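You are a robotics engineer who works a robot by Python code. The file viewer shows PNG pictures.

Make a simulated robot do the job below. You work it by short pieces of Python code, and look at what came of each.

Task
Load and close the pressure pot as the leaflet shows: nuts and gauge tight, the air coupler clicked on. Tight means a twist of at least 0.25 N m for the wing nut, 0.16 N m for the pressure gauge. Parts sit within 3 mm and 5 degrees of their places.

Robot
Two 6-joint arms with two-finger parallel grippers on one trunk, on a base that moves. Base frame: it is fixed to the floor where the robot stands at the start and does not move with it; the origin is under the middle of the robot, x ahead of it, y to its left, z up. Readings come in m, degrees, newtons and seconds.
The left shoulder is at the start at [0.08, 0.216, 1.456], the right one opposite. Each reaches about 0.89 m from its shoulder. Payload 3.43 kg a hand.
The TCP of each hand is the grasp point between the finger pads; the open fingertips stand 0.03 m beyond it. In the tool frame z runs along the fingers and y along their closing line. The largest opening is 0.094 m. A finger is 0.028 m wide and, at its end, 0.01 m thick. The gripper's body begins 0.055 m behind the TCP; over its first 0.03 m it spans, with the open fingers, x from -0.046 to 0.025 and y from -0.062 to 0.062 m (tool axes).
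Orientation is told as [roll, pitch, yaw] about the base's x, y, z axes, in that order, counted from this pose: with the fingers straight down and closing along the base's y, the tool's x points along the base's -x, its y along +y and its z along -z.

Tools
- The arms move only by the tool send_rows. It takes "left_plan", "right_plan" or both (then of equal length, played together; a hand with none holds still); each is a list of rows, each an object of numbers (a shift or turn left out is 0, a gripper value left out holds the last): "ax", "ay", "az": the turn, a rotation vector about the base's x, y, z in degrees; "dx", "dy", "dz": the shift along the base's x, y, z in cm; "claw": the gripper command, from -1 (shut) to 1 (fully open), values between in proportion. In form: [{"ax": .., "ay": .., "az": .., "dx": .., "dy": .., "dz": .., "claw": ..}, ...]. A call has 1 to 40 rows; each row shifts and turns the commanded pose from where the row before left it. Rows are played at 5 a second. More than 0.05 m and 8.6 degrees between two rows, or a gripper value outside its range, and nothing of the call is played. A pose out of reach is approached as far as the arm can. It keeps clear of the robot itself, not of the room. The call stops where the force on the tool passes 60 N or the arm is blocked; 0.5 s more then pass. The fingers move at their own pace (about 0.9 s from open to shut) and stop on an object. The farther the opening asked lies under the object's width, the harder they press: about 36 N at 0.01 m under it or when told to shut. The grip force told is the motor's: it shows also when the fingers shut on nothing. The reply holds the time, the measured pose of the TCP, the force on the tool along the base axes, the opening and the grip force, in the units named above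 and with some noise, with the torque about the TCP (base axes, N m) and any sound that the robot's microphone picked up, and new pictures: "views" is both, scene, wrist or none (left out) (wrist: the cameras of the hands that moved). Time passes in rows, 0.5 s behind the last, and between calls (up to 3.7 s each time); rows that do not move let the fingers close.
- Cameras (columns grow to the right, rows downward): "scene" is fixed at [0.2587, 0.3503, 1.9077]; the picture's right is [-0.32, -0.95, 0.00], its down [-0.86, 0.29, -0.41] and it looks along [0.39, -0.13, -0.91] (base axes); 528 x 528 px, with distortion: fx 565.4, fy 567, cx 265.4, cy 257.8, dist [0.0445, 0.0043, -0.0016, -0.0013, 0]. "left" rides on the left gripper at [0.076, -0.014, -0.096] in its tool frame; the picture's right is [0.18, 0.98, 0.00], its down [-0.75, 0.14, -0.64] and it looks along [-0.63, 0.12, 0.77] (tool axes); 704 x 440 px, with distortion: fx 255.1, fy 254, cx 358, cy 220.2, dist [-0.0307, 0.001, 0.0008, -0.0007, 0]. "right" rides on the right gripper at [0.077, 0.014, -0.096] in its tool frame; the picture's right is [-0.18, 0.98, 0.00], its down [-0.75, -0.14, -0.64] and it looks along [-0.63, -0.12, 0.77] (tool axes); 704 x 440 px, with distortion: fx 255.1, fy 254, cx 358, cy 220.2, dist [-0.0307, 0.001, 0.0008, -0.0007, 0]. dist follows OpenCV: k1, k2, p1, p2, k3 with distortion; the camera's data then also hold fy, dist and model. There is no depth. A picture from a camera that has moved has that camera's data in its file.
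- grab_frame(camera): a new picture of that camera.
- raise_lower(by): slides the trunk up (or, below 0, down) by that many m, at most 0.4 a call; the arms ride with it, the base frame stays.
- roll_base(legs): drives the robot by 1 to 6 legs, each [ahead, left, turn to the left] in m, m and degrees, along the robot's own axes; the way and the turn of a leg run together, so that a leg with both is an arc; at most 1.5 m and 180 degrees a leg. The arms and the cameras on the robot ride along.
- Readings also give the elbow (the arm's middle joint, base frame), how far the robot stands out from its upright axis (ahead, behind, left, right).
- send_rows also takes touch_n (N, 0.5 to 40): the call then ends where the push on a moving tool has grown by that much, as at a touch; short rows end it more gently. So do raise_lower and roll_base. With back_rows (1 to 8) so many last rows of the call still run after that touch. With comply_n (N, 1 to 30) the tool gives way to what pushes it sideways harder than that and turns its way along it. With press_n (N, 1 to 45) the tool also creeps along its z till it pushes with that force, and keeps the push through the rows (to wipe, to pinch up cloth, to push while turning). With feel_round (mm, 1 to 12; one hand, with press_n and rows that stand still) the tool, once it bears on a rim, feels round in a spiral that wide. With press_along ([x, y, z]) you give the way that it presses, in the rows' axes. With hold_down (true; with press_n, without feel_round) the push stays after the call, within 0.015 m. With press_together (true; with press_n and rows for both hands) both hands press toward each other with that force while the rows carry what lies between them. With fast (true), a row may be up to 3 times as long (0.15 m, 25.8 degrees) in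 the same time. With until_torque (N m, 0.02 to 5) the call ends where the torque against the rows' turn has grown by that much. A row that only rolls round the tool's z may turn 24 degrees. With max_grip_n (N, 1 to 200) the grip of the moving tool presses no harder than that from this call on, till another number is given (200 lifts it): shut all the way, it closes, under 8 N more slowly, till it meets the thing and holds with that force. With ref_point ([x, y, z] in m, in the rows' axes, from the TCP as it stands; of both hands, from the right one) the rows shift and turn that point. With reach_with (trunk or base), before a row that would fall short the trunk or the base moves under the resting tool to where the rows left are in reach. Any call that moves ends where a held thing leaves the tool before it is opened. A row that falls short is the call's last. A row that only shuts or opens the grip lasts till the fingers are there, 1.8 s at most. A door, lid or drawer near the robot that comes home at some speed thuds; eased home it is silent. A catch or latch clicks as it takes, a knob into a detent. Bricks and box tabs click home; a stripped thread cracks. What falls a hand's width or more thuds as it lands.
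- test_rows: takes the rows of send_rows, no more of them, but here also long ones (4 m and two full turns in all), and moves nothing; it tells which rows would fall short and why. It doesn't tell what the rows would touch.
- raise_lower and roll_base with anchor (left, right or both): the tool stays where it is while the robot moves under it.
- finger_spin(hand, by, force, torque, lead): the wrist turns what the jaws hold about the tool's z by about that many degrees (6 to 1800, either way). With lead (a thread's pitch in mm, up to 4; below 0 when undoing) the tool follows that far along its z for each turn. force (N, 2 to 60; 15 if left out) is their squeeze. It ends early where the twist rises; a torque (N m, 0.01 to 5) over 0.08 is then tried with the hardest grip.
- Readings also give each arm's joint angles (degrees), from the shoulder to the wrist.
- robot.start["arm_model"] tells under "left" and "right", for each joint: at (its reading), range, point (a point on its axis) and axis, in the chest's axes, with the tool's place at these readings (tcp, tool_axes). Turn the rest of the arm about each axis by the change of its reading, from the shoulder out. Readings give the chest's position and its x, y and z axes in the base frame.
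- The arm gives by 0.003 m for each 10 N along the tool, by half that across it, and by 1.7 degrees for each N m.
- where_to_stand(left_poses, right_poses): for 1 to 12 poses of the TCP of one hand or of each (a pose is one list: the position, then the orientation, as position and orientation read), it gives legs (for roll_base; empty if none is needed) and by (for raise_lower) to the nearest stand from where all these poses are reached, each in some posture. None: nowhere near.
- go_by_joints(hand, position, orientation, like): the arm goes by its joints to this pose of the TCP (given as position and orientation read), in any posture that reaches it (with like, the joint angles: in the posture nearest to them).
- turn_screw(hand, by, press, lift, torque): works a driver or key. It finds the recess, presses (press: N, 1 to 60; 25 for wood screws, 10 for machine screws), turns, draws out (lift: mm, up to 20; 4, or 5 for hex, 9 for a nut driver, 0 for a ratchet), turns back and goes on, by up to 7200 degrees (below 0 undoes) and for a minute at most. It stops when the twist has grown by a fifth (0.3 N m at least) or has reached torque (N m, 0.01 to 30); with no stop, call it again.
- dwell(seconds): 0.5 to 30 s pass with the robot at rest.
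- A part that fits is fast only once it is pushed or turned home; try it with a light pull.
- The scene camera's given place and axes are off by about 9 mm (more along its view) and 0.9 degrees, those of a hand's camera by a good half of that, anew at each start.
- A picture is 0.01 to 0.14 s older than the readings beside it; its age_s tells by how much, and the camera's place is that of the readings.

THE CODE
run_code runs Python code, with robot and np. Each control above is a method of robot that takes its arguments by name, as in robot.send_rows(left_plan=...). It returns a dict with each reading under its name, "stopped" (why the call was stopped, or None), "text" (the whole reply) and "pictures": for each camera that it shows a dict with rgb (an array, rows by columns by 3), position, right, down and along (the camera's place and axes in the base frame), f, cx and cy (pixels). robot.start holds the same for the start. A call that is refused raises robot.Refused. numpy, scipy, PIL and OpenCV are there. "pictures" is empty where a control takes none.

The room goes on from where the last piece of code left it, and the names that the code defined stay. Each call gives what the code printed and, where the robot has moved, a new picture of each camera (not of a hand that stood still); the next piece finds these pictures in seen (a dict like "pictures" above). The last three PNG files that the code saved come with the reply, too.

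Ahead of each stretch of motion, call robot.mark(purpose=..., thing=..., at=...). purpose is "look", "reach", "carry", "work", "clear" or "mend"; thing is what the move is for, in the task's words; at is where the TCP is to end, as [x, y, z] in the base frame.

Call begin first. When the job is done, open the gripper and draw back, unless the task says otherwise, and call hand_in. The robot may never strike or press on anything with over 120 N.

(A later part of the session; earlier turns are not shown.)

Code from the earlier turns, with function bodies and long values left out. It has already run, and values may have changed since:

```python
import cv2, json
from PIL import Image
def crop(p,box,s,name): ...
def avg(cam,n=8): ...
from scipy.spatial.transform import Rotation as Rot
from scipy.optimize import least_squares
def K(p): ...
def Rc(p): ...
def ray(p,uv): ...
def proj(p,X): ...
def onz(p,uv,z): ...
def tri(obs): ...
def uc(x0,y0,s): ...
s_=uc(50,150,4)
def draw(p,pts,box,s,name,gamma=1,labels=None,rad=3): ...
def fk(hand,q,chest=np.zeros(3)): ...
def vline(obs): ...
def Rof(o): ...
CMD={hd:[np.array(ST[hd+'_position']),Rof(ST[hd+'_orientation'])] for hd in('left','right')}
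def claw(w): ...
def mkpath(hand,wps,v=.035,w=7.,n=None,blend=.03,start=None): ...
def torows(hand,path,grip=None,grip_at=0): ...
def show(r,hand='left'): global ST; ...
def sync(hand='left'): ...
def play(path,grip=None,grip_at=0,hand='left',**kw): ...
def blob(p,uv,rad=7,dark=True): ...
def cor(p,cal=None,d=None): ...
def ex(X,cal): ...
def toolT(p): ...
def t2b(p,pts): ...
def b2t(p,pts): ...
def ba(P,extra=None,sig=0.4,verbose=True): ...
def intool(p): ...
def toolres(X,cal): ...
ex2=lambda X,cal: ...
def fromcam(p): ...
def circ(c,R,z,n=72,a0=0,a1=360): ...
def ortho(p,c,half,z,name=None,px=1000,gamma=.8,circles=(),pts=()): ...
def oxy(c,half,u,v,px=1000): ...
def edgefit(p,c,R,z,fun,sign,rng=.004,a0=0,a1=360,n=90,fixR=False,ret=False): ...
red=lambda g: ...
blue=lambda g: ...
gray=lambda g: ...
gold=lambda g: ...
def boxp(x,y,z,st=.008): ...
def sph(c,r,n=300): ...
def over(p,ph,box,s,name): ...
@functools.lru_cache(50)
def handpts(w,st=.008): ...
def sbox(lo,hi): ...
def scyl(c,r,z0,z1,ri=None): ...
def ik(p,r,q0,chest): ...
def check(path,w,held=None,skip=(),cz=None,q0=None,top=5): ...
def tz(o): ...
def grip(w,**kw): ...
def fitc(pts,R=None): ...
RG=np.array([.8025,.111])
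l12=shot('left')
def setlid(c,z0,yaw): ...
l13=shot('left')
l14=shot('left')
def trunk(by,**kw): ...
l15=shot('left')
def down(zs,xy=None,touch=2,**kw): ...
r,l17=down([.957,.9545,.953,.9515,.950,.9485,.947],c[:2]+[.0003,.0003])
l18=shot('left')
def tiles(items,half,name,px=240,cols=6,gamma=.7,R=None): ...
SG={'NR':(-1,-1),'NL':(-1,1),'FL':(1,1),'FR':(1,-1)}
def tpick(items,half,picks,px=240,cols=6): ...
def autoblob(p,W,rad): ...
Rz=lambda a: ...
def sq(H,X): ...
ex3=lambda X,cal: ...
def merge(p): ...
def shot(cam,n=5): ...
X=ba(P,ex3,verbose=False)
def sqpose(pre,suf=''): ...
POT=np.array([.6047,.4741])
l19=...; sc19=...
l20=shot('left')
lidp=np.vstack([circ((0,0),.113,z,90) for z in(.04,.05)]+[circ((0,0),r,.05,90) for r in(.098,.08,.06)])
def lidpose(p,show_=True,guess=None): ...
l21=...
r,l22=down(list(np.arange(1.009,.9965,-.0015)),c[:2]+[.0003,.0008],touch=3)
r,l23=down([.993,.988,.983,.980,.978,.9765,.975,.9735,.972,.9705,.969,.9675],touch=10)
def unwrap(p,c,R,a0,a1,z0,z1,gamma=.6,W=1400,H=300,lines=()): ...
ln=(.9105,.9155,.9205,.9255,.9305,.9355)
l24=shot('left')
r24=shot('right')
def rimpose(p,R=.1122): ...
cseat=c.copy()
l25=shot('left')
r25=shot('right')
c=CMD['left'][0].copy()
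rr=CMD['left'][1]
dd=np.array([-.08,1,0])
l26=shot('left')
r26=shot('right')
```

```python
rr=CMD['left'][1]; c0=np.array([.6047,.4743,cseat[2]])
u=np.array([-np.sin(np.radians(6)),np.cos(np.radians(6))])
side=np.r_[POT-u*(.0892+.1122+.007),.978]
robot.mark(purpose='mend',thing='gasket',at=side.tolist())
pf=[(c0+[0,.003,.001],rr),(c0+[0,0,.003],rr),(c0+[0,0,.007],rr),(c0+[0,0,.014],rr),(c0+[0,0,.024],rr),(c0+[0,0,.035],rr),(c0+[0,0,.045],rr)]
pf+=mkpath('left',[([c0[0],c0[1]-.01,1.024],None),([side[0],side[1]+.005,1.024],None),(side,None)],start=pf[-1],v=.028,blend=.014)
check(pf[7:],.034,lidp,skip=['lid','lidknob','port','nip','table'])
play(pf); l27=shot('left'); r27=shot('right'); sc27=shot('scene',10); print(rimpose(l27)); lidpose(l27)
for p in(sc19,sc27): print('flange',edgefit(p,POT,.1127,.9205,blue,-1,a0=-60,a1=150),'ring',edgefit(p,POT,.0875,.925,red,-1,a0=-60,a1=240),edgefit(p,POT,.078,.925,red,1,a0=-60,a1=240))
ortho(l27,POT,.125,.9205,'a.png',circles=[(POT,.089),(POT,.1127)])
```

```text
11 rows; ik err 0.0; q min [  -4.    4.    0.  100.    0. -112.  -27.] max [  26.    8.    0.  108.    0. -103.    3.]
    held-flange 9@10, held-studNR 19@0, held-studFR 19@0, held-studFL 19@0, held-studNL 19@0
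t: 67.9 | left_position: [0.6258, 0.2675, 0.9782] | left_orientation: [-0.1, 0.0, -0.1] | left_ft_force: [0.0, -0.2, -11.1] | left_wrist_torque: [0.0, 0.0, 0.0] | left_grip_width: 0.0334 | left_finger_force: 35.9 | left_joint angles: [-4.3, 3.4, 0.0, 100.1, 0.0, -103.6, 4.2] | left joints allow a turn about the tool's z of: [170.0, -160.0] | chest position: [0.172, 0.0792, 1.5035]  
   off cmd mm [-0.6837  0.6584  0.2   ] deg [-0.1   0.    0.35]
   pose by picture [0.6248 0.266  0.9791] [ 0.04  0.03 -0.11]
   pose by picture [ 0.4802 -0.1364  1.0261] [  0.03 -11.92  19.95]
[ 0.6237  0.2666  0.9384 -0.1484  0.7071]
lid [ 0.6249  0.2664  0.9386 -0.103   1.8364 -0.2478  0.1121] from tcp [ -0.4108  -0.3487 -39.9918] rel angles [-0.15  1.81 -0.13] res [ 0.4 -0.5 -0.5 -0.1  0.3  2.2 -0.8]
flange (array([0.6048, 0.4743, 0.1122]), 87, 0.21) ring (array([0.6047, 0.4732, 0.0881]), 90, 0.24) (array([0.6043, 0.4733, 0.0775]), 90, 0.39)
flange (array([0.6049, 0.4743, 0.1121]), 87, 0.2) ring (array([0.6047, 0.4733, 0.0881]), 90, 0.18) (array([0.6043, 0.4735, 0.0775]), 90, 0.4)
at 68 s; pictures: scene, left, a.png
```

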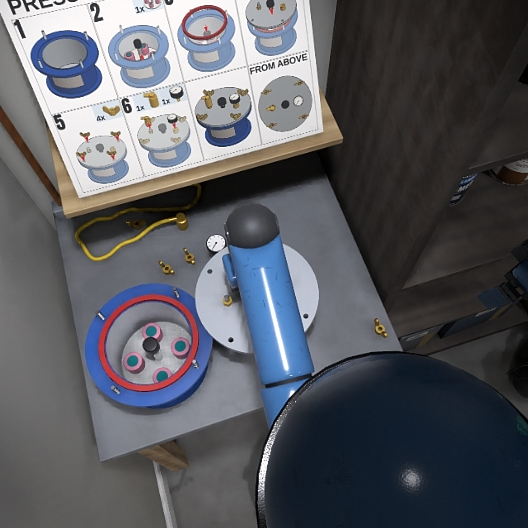

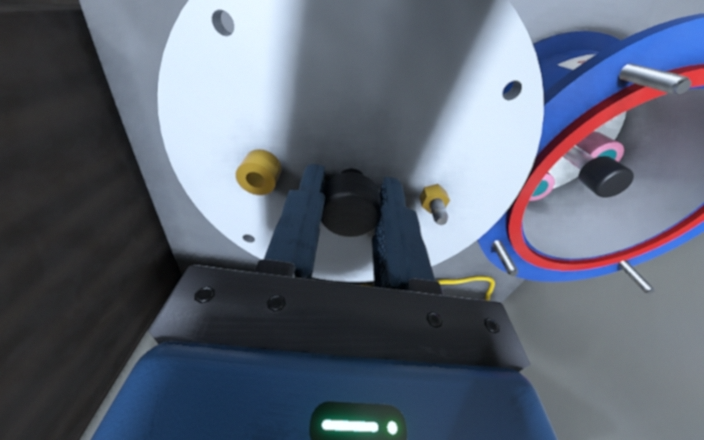

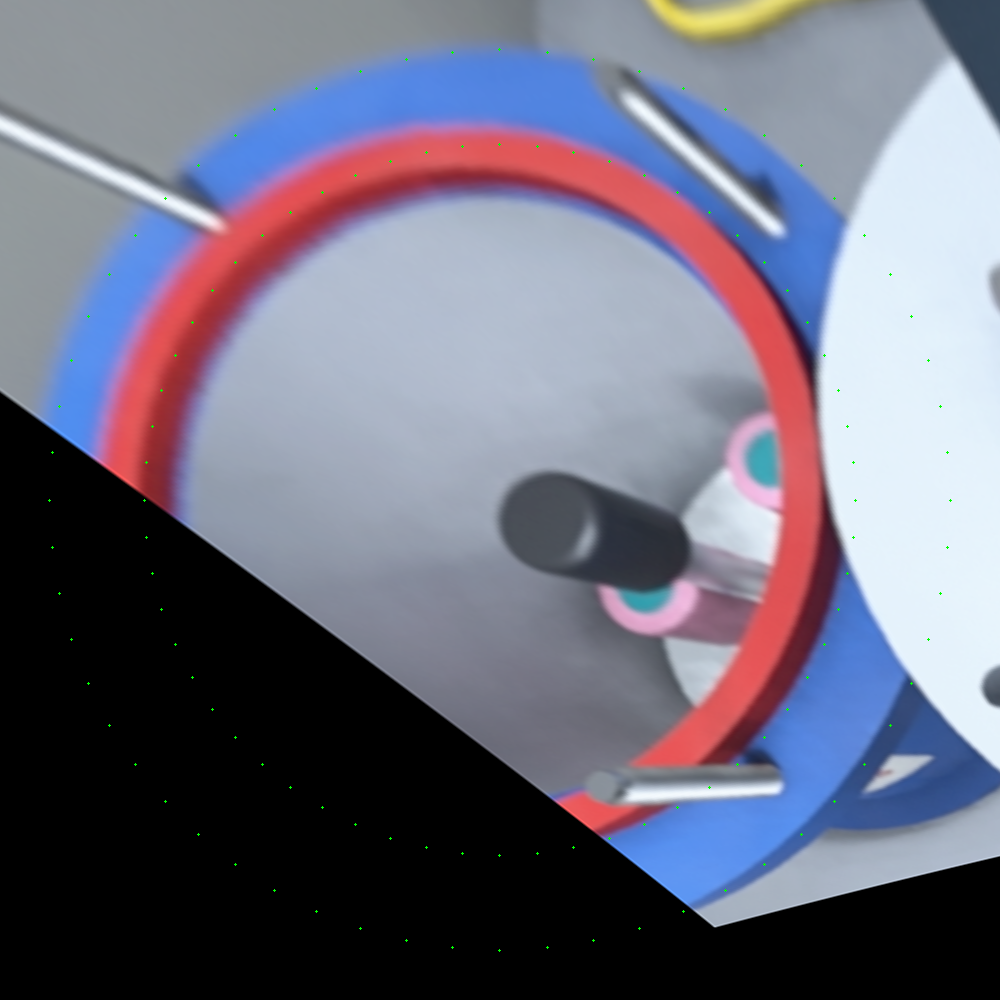

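```python
c=CMD['left'][0].copy(); U=np.r_[u,0]
path=[(c+.002*U-[0,0,.004],rr)]+[(c+s*U-[0,0,.0055],rr) for s in(.004,.0055,.0068,.0078,.0087)]
r=play(path,touch_n=2.5)
if not r['stopped']: CMD['left']=list(path[-1])
l28=shot('left'); sc28=shot('scene',10)
for p in(sc27,sc28): print('ring',edgefit(p,POT,.0875,.925,red,-1,a0=-60,a1=240),edgefit(p,POT,.078,.925,red,1,a0=-60,a1=240))
Image.fromarray(np.hstack([ortho(p,POT,.125,.9205,px=800) for p in(l27,l28)])).save('a.png')
Image.fromarray(np.vstack([unwrap(p,POT,.088,190,330,.91,.935,lines=(.9155,.9205,.9255,.9305)) for p in(l27,l28)])).save('b.png')
```

```text
t: 70.1 | left_position: [0.6263, 0.2747, 0.9713] | left_orientation: [0.0, 0.1, -0.1] | left_ft_force: [-0.4, -0.4, -11.0] | left_wrist_torque: [-0.01, -0.06, 0.01] | left_grip_width: 0.0334 | left_finger_force: 36.2 | left_joint angles: [-2.9, 3.1, 0.0, 99.5, 0.0, -102.6, 2.8] | left joints allow a turn about the tool's z of: [170.0, -170.0] | chest position: [0.172, 0.0792, 1.5034]  
   pose by picture [0.6249 0.2738 0.9725] [-0.19  0.07 -0.15]
ring (array([0.6047, 0.4733, 0.0881]), 90, 0.18) (array([0.6043, 0.4735, 0.0775]), 90, 0.4)
ring (array([0.6046, 0.4733, 0.0881]), 90, 0.19) (array([0.6043, 0.4735, 0.0775]), 90, 0.38)
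at 70 s; pictures: scene, left, a.png, b.png
```

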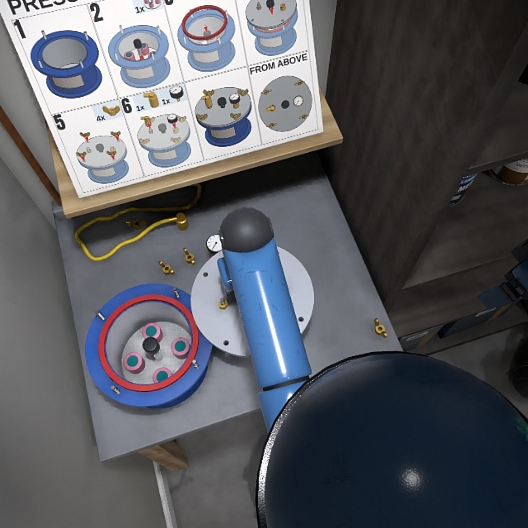

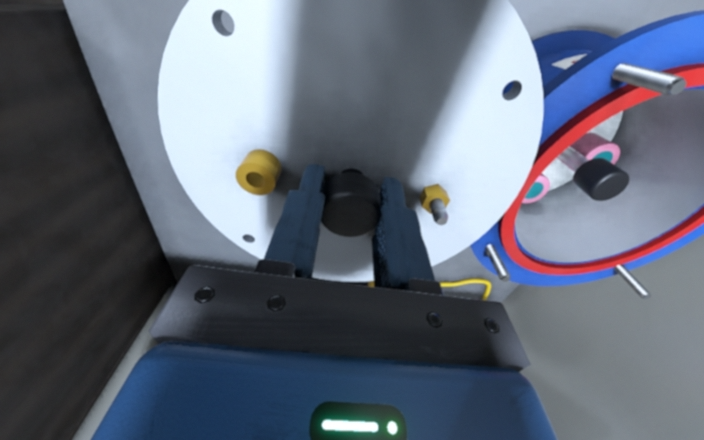

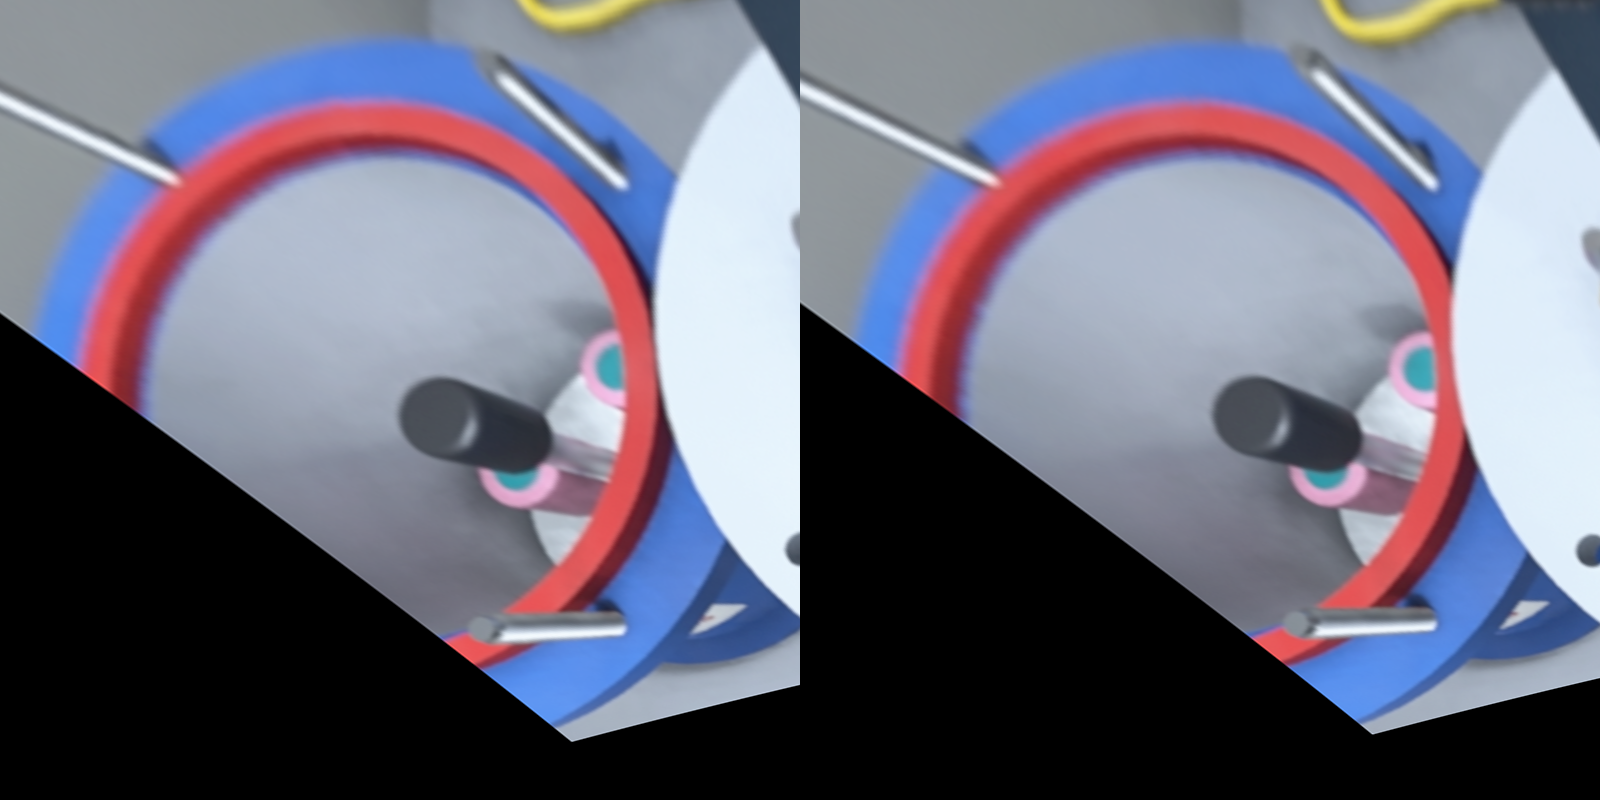

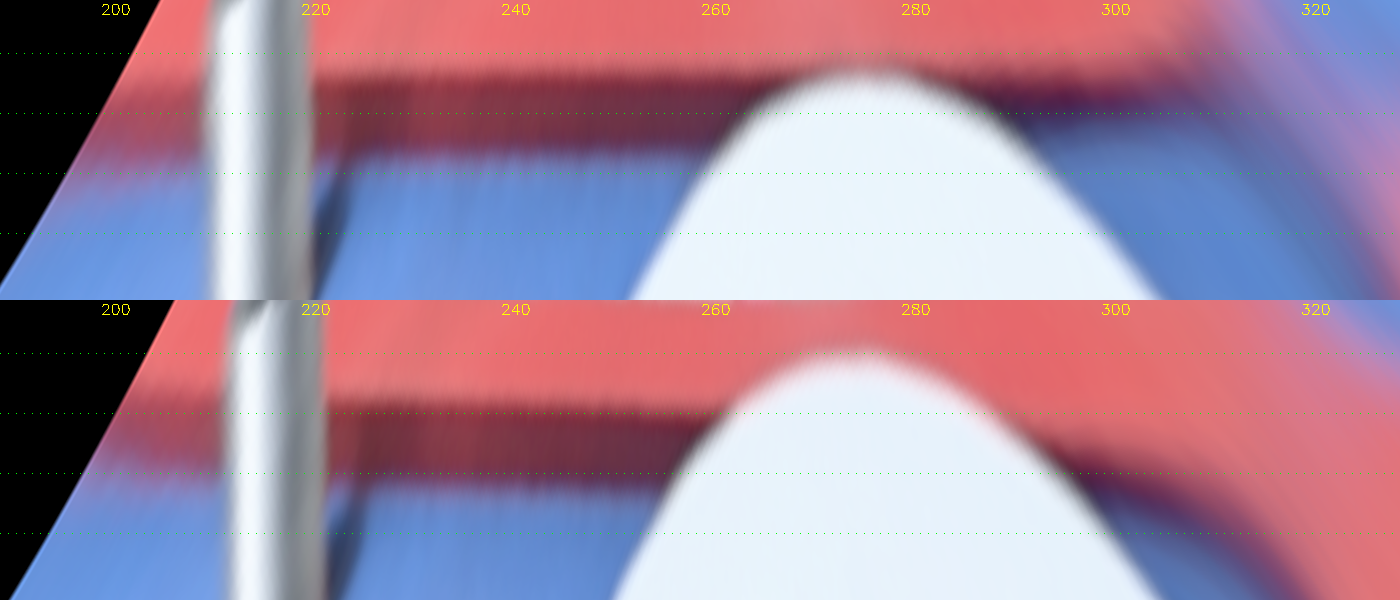

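```python
c=CMD['left'][0].copy()
path=[(c+s*U,rr) for s in(.0006,.0011,.0016)]
r=play(path,touch_n=2.5)
if not r['stopped']: CMD['left']=list(path[-1])
l29=shot('left'); sc29=shot('scene',10)
for p in(sc28,sc29): print('ring',edgefit(p,POT,.0875,.925,red,-1,a0=-60,a1=240),edgefit(p,POT,.078,.925,red,1,a0=-60,a1=240))
Image.fromarray(np.hstack([ortho(p,POT,.125,.9205,px=800) for p in(l28,l29)])).save('a.png')
Image.fromarray(np.vstack([unwrap(p,POT,.088,190,330,.91,.935,lines=(.9155,.9205,.9255,.9305)) for p in(l28,l29)])).save('b.png')
```

```text
t: 71.1 | left_position: [0.6256, 0.2764, 0.971] | left_orientation: [0.0, 0.1, -0.1] | left_ft_force: [-0.1, -0.1, -10.6] | left_wrist_torque: [0.0, -0.04, -0.01] | left_grip_width: 0.0334 | left_finger_force: 35.5 | left_joint angles: [-2.7, 3.0, 0.0, 99.6, 0.0, -102.6, 2.5] | left joints allow a turn about the tool's z of: [170.0, -170.0] | chest position: [0.172, 0.0792, 1.5034]  
   pose by picture [0.6243 0.2757 0.9723] [-0.07  0.03 -0.13]
ring (array([0.6046, 0.4733, 0.0881]), 90, 0.19) (array([0.6043, 0.4735, 0.0775]), 90, 0.38)
ring (array([0.6044, 0.4738, 0.0881]), 90, 0.17) (array([0.6041, 0.4737, 0.0778]), 90, 0.29)
at 71 s; pictures: scene, a.png, b.png
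```

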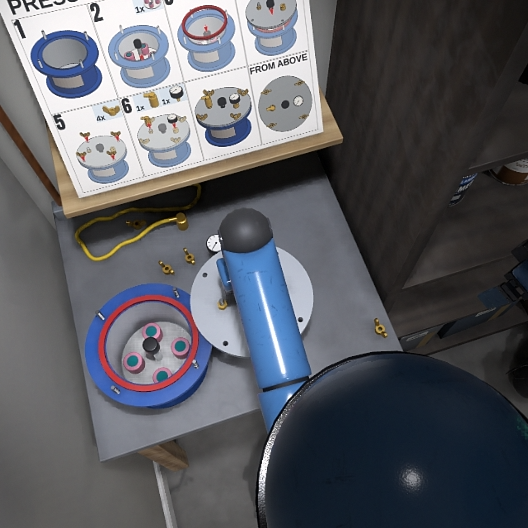

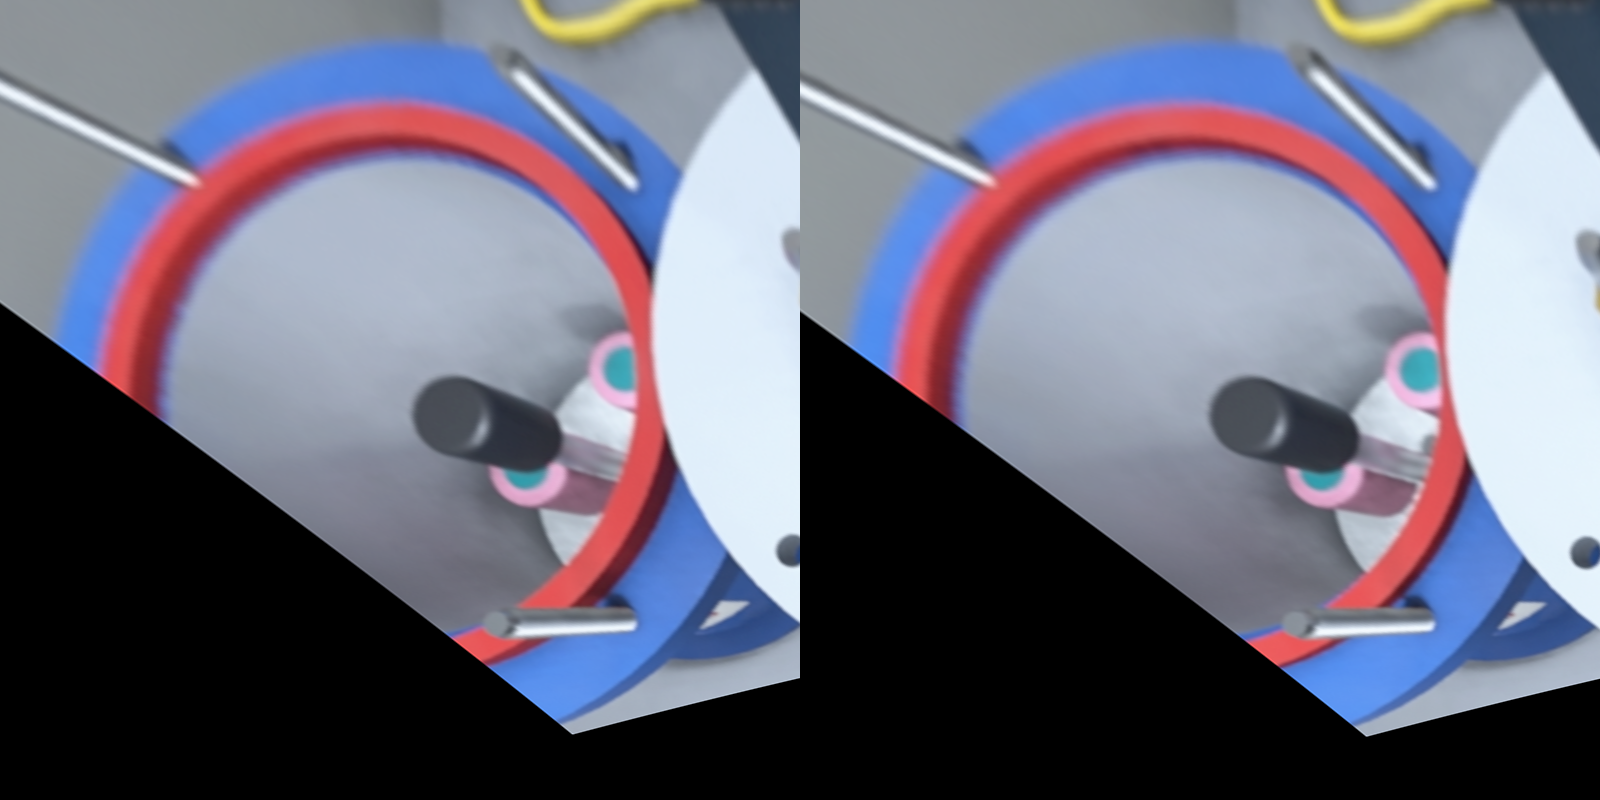

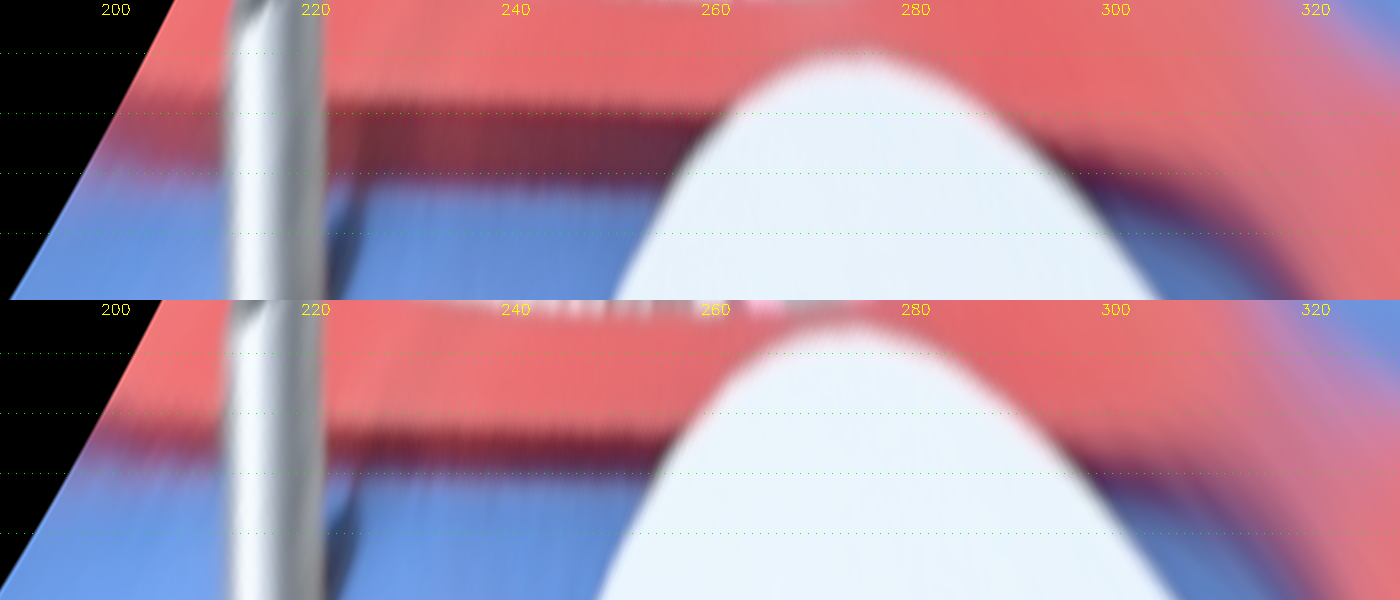

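```python
for p in(l20,l22,l27,l28,l29): lidpose(p)
r29=shot('right')
x=lidpose(l29)
Image.fromarray(np.vstack([unwrap(r29,x,.1122,190,330,.91,.945,lines=(.9155,.9205,.9255,.9305,.9355))])).save('a.png')
Image.fromarray(np.hstack([ortho(p,p['tcp'],.125,p['tcp'][2]-.0402,px=800,circles=[(p['tcp'],.1122)],pts=[p['tcp'][:2]+.0695*np.array(v) for v in SG.values()]) for p in(l22,l29)])).save('b.png')
```

```text
lid [ 0.5605  0.2451  0.8099 -0.0631  0.2523 92.1826  0.1121] from tcp [  0.2763   0.2192 -40.152 ] rel angles [ 0.1   0.51 -0.24] res [-0.6  0.2  0.8  1.2  2.1 -0.6 -0.7]
lid [ 0.6041  0.474   0.9556 -0.0161  0.5538 -0.1415  0.1122] from tcp [  0.1187  -0.2489 -40.2278] rel angles [ 0.13  0.46 -0.28] res [-0.7  0.1  0.4  2.1  1.7 -0.1 -0.5]
lid [ 0.6249  0.2664  0.9386 -0.103   1.8364 -0.2478  0.1121] from tcp [ -0.4108  -0.3487 -39.9918] rel angles [-0.15  1.81 -0.13] res [ 0.4 -0.5 -0.5 -0.1  0.3  2.2 -0.8]
lid [ 0.6252  0.2737  0.9319 -0.2703  1.7004 -0.2816  0.1121] from tcp [ -0.4184  -0.515  -39.9601] rel angles [-0.08  1.63 -0.13] res [ 0.7 -0.7 -0.7 -0.4  0.1  2.7 -0.8]
lid [ 0.6245  0.2756  0.9317 -0.1495  1.6078 -0.2549  0.1121] from tcp [ -0.3953  -0.4266 -39.9304] rel angles [-0.08  1.58 -0.13] res [ 0.8 -0.8 -0.8 -0.5  0.2  3.1 -0.8]
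   pose by picture [ 0.4802 -0.1365  1.0261] [  0.04 -11.92  19.94]
lid [ 0.6245  0.2756  0.9317 -0.1495  1.6078 -0.2549  0.1121] from tcp [ -0.3953  -0.4266 -39.9304] rel angles [-0.08  1.58 -0.13] res [ 0.8 -0.8 -0.8 -0.5  0.2  3.1 -0.8]
at 71 s; pictures: a.png, b.png
```

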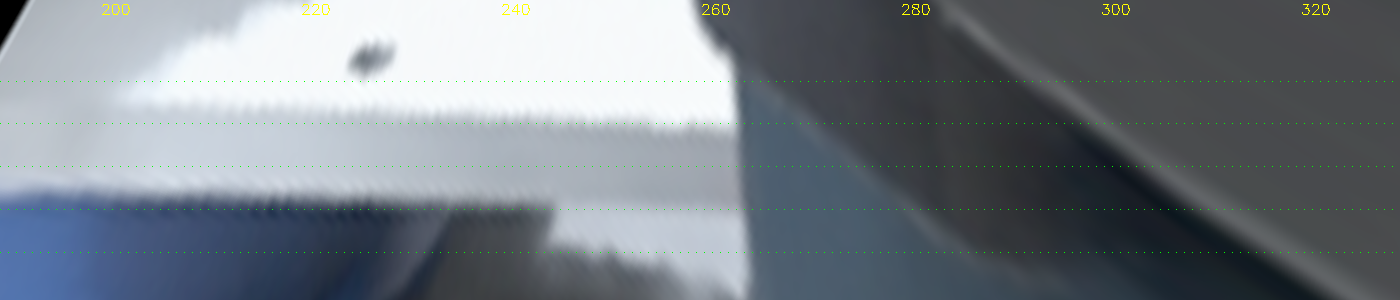

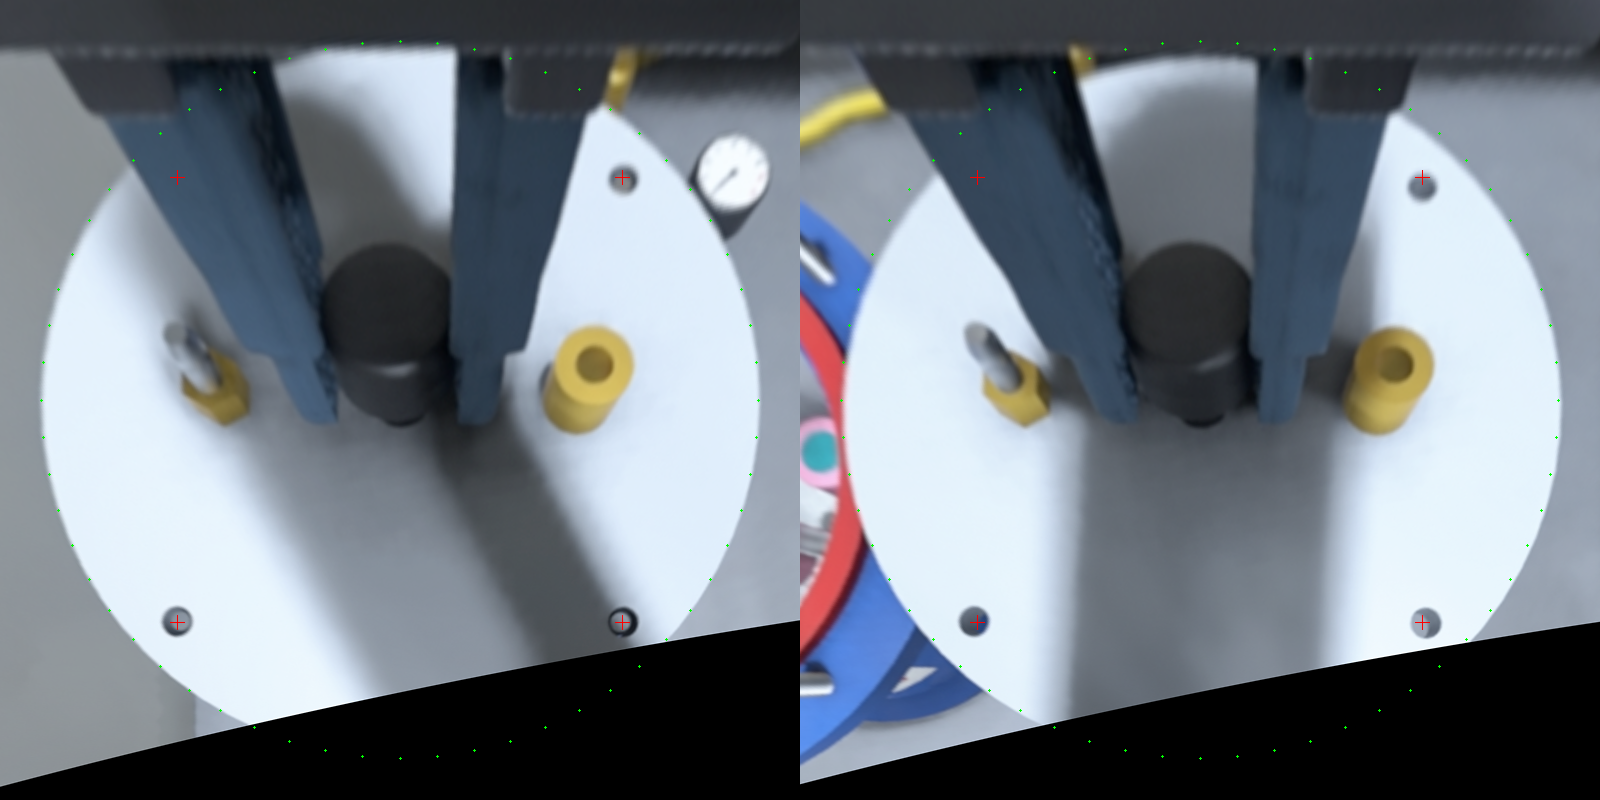

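```python
c=CMD['left'][0].copy(); ol=[.15,-1.4,-.55]; gl=np.array([.6044,.4749,1.012])
robot.mark(purpose='carry',thing='lid',at=[POT[0],POT[1],.975])
pg=[(c-.004*U+[0,0,.001],rr)]
pg+=mkpath('left',[([c[0],c[1]-.005,1.026],ol),([gl[0],gl[1],1.026],ol),(gl,ol)],start=pg[-1],v=.028,blend=.014); check(pg,.034,lidp,skip=['lid','lidknob','port','nip','table'])
play(pg); l30=shot('left'); sc30=shot('scene',10); x=lidpose(l30)
for k in('NL','FR'):
    W=np.r_[X['stud'+k+'top'][:2],x[2]]; print(k,(onz(cor(sc30),autoblob(sc30,W,6)[1],x[2])-W)*1000)
tiles([(k+' %.3f'%z,l30,np.r_[X['stud'+k+'top'][:2],z]) for k in('NR','NL') for z in(x[2],x[2]-.01,.954)],.012,'a.png',px=400,cols=3,R=.004)
```

```text
13 rows; ik err 0.0; q min [  -3.    3.    0.  100.   -0. -111.  -28.] max [  27.    7.    0.  109.    1. -103.    3.]
    held-flange 5@0, held-studNR 7@12, held-studNL 7@12, held-studFR 10@12, held-studFL 11@12
t: 74.0 | left_position: [0.6048, 0.4769, 1.011] | left_orientation: [0.1, -1.1, -0.1] | left_ft_force: [0.5, 0.9, -10.4] | left_wrist_torque: [0.03, 0.0, 0.02] | left_grip_width: 0.033 | left_finger_force: 36.0 | left_joint angles: [27.4, 6.9, 0.0, 102.0, 0.6, -107.8, -27.4] | left joints allow a turn about the tool's z of: [140.0, -200.0] | chest position: [0.172, 0.0797, 1.5034]  
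   off cmd mm [ 0.4  2.  -1. ] deg [-0.05  0.3   0.45]
   pose by picture [0.6031 0.4737 1.0113] [ 0.01 -1.3  -0.12]
lid [ 0.6045  0.475   0.971  -0.1753  0.4116 -0.275   0.1121] from tcp [  0.5646  -0.3105 -40.105 ] rel angles [-0.18  1.71 -0.16] res [ 0.3 -0.4 -0.4  0.   0.4  1.9 -0.7]
NL [0.2693 1.4045 0.    ]
FR [-0.1542  1.0304  0.    ]
at 74 s; pictures: scene, left, a.png
```

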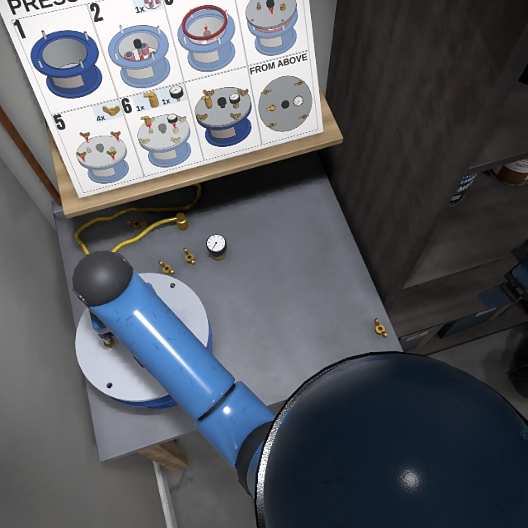

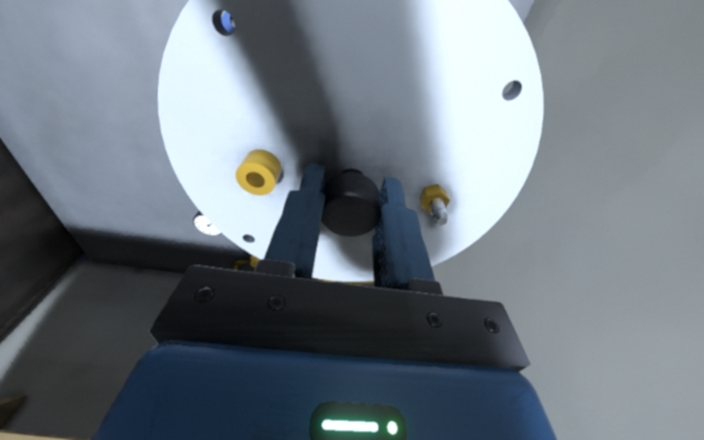

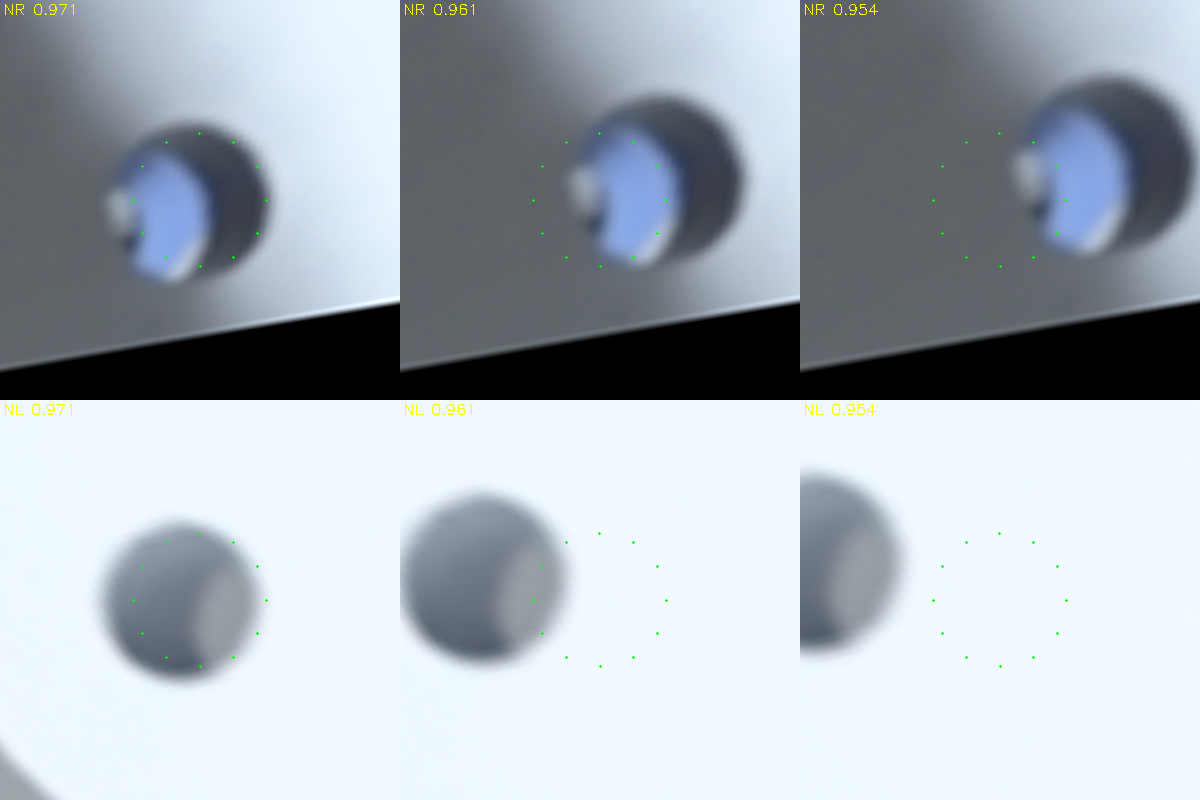

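```python
c=CMD['left'][0].copy()
r,l31=down([1.010,1.008,1.0065,1.005,1.0035,1.002,1.000,.997,.993,.988,.983,.979,.977,.9755,.974,.9725,.971,.9695],c[:2]+[.0001,-.0011],touch=9)
print(rimpose(l31))
```

```text
t: 78.2 | left_position: [0.604, 0.4739, 0.976] | left_orientation: [0.2, -1.1, -0.1] | left_ft_force: [-0.3, 0.8, -9.6] | left_wrist_torque: [0.12, 0.02, -0.01] | left_grip_width: 0.033 | left_finger_force: 36.4 | left_joint angles: [27.1, 5.9, 0.0, 96.8, 0.4, -101.5, -27.2] | left joints allow a turn about the tool's z of: [140.0, -200.0] | chest position: [0.1714, 0.0787, 1.5038] | stopped in row 18 (left hand): the force on the tool changed by as much as was asked; the commanded pose now lies on the row's line, as far along as the tool got | STOPPED stopped in row 18 (left hand): the force on the tool changed by as much as was asked; the commanded pose now lies on the row's line, as far along as the tool got
   pose by picture [0.6028 0.4731 0.9762] [ 0.12 -1.22 -0.22]
[ 0.6041  0.4735  0.9358 -0.1115 -0.3268]
at 78 s; pictures: scene, left
```

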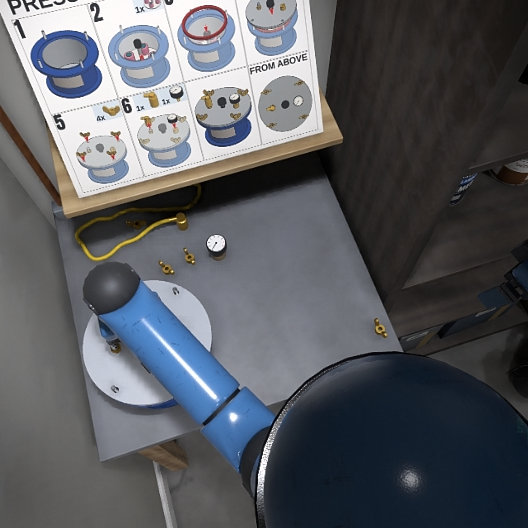

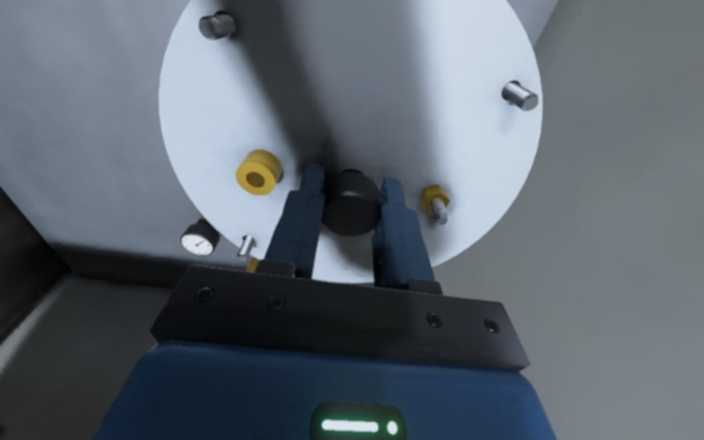

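```python
c=CMD['left'][0].copy(); rr=CMD['left'][1]
play([(c+[.0003,.0003,-z],rr) for z in(.002,.004,.0052,.0052,.0052)])
l32=shot('left'); r32=shot('right'); print(rimpose(l32))
Image.fromarray(np.vstack([unwrap(p,POT,.1125,240,360,.905,.94,lines=ln) for p in(r24,r32)])).save('a.png')
tiles([(k+' %.3f'%z,l32,np.r_[X['stud'+k+'top'][:2],z]) for k in('NR','NL','FR') for z in(.9345,.954)],.012,'b.png',px=400,cols=2,R=.0048)
```

```text
t: 79.3 | left_position: [0.6039, 0.4738, 0.976] | left_orientation: [0.1, -1.3, -0.1] | left_ft_force: [-0.8, -1.4, 2.2] | left_mean force: [-0.39, -0.22, 2.85] | left_wrist_torque: [0.05, 0.08, -0.01] | left_grip_width: 0.033 | left_finger_force: 36.4 | left_joint angles: [27.2, 6.0, 0.0, 96.5, 0.5, -101.3, -27.3] | left joints allow a turn about the tool's z of: [140.0, -200.0] | chest position: [0.1692, 0.0789, 1.5054]  
   off cmd mm [-0.9   -0.3    5.155] deg [-0.05  0.1   0.45]
   pose by picture [0.6036 0.4743 0.9753] [ 0.03 -1.31 -0.14]
   pose by picture [ 0.4789 -0.137   1.0266] [  0.07 -12.05  19.98]
[ 0.6044  0.474   0.9354 -0.1955 -0.2975]
at 79 s; pictures: scene, a.png, b.png
```

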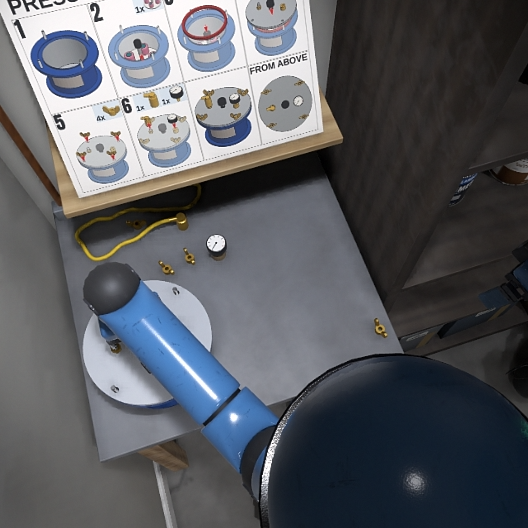

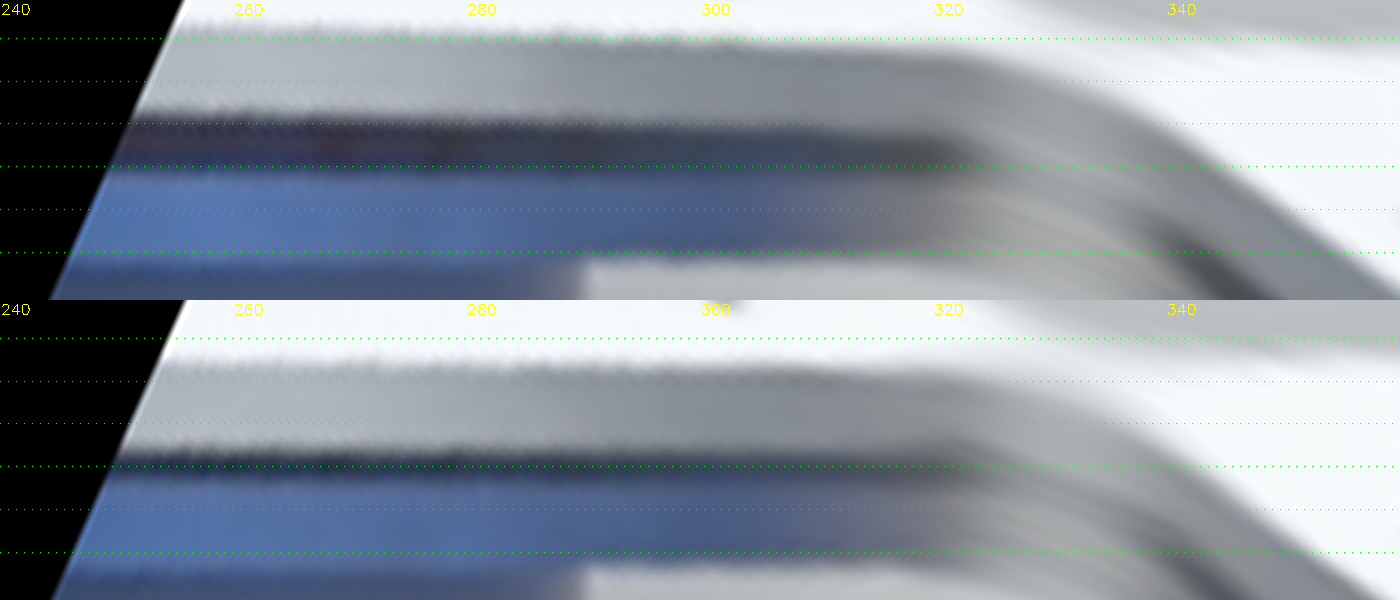

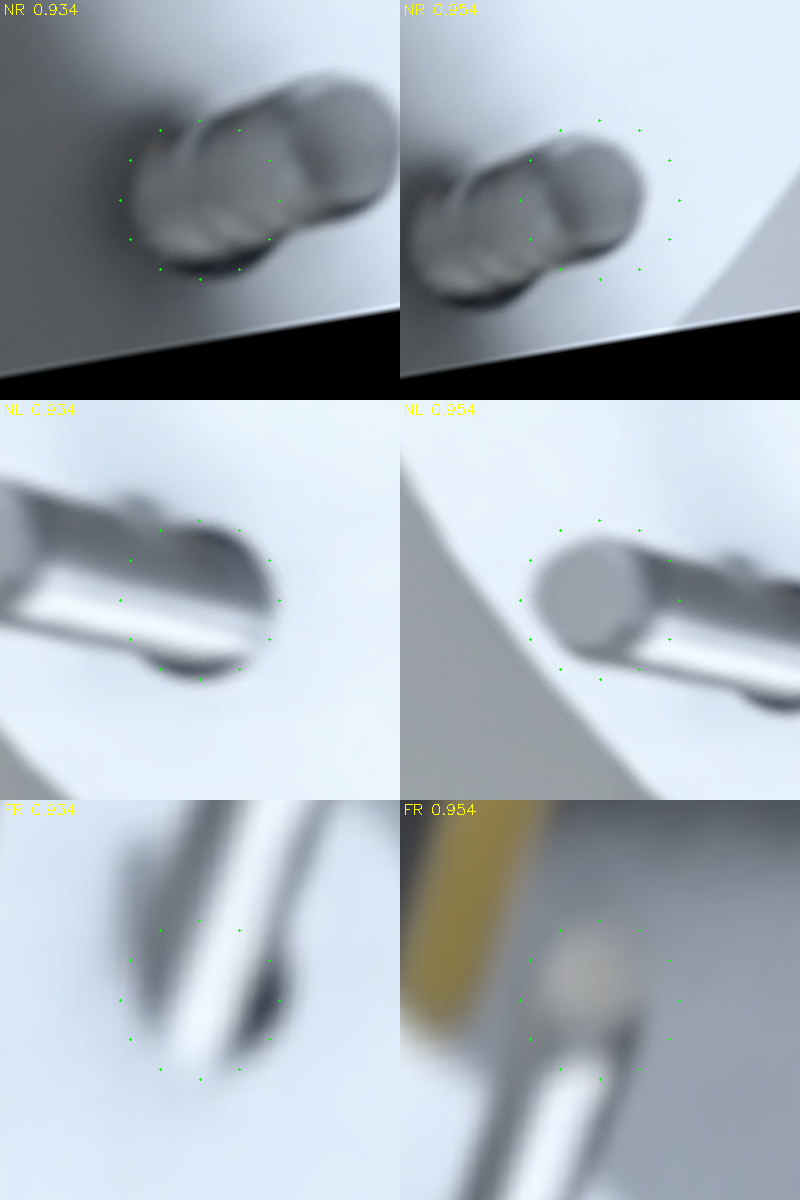

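```python
setlid(POT,.9255,-90)
sc32=shot('scene',12)
NUT={'R':X['nutR'][:2],'A':X['nutA'][:2],'B':X['nutB'][:2],'C':onz(cor(sc32),s_(347,295),.812)[:2]}; print(NUT,X['nutR'],X['nutA'])
IT=[(k+n,globals()[n],np.r_[NUT[k],.822]) for k,ns in[('R',['sc32','r0','r18','l15']),('A',['sc32','l19','l20','l2_']),('B',['sc32','l19','l20','l2_']),('C',['sc32','l6','l3','l11'])] for n in ns]
tiles(IT,.035,'a.png',px=350,cols=4,R=.022,gamma=.6)
def side(p,c,yaw,half=.03,z0=.795,z1=.835,gamma=.6,W=700):
    H=int(W*(z1-z0)/2/half); s,z=np.meshgrid(np.linspace(-half,half,W),np.linspace(z1,z0,H)); a=np.radians(yaw)
    uv=proj(cor(p),np.c_[c[0]+s.ravel()*np.cos(a),c[1]+s.ravel()*np.sin(a),z.ravel()]).astype(np.float32).reshape(H,W,2)
    im=cv2.remap((255*(p['rgb']/255.)**gamma).astype(np.uint8),uv[...,0],uv[...,1],cv2.INTER_CUBIC)
    for zz in np.arange(np.ceil(z0*200)/200,z1,.005):
        v=int((z1-zz)/(z1-z0)*(H-1)); cv2.putText(im,'%.3f'%zz,(0,v),0,.4,(255,255,0),1)
        for ss in np.arange(-half,half,.005): cv2.circle(im,(int((ss+half)/2/half*(W-1)),v),1,(0,255,0),-1)
    return im
Image.fromarray(np.vstack([np.hstack([side(l14,NUT['R'],11),side(l15,NUT['R'],11)]),np.hstack([side(l20,NUT['B'],15),side(l19,NUT['B'],15)])])).save('b.png')
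ortho(sc32,[.87,.43],.19,.805,'c.png',gamma=.55,px=950)
```

```text
{'R': array([0.5242, 0.0442]), 'A': array([0.7862, 0.4161]), 'B': array([0.7957, 0.3638]), 'C': array([0.9095, 0.4519])} [0.5242 0.0442 0.8124] [0.7862 0.4161 0.8118]
at 79 s; pictures: a.png, b.png, c.png
```

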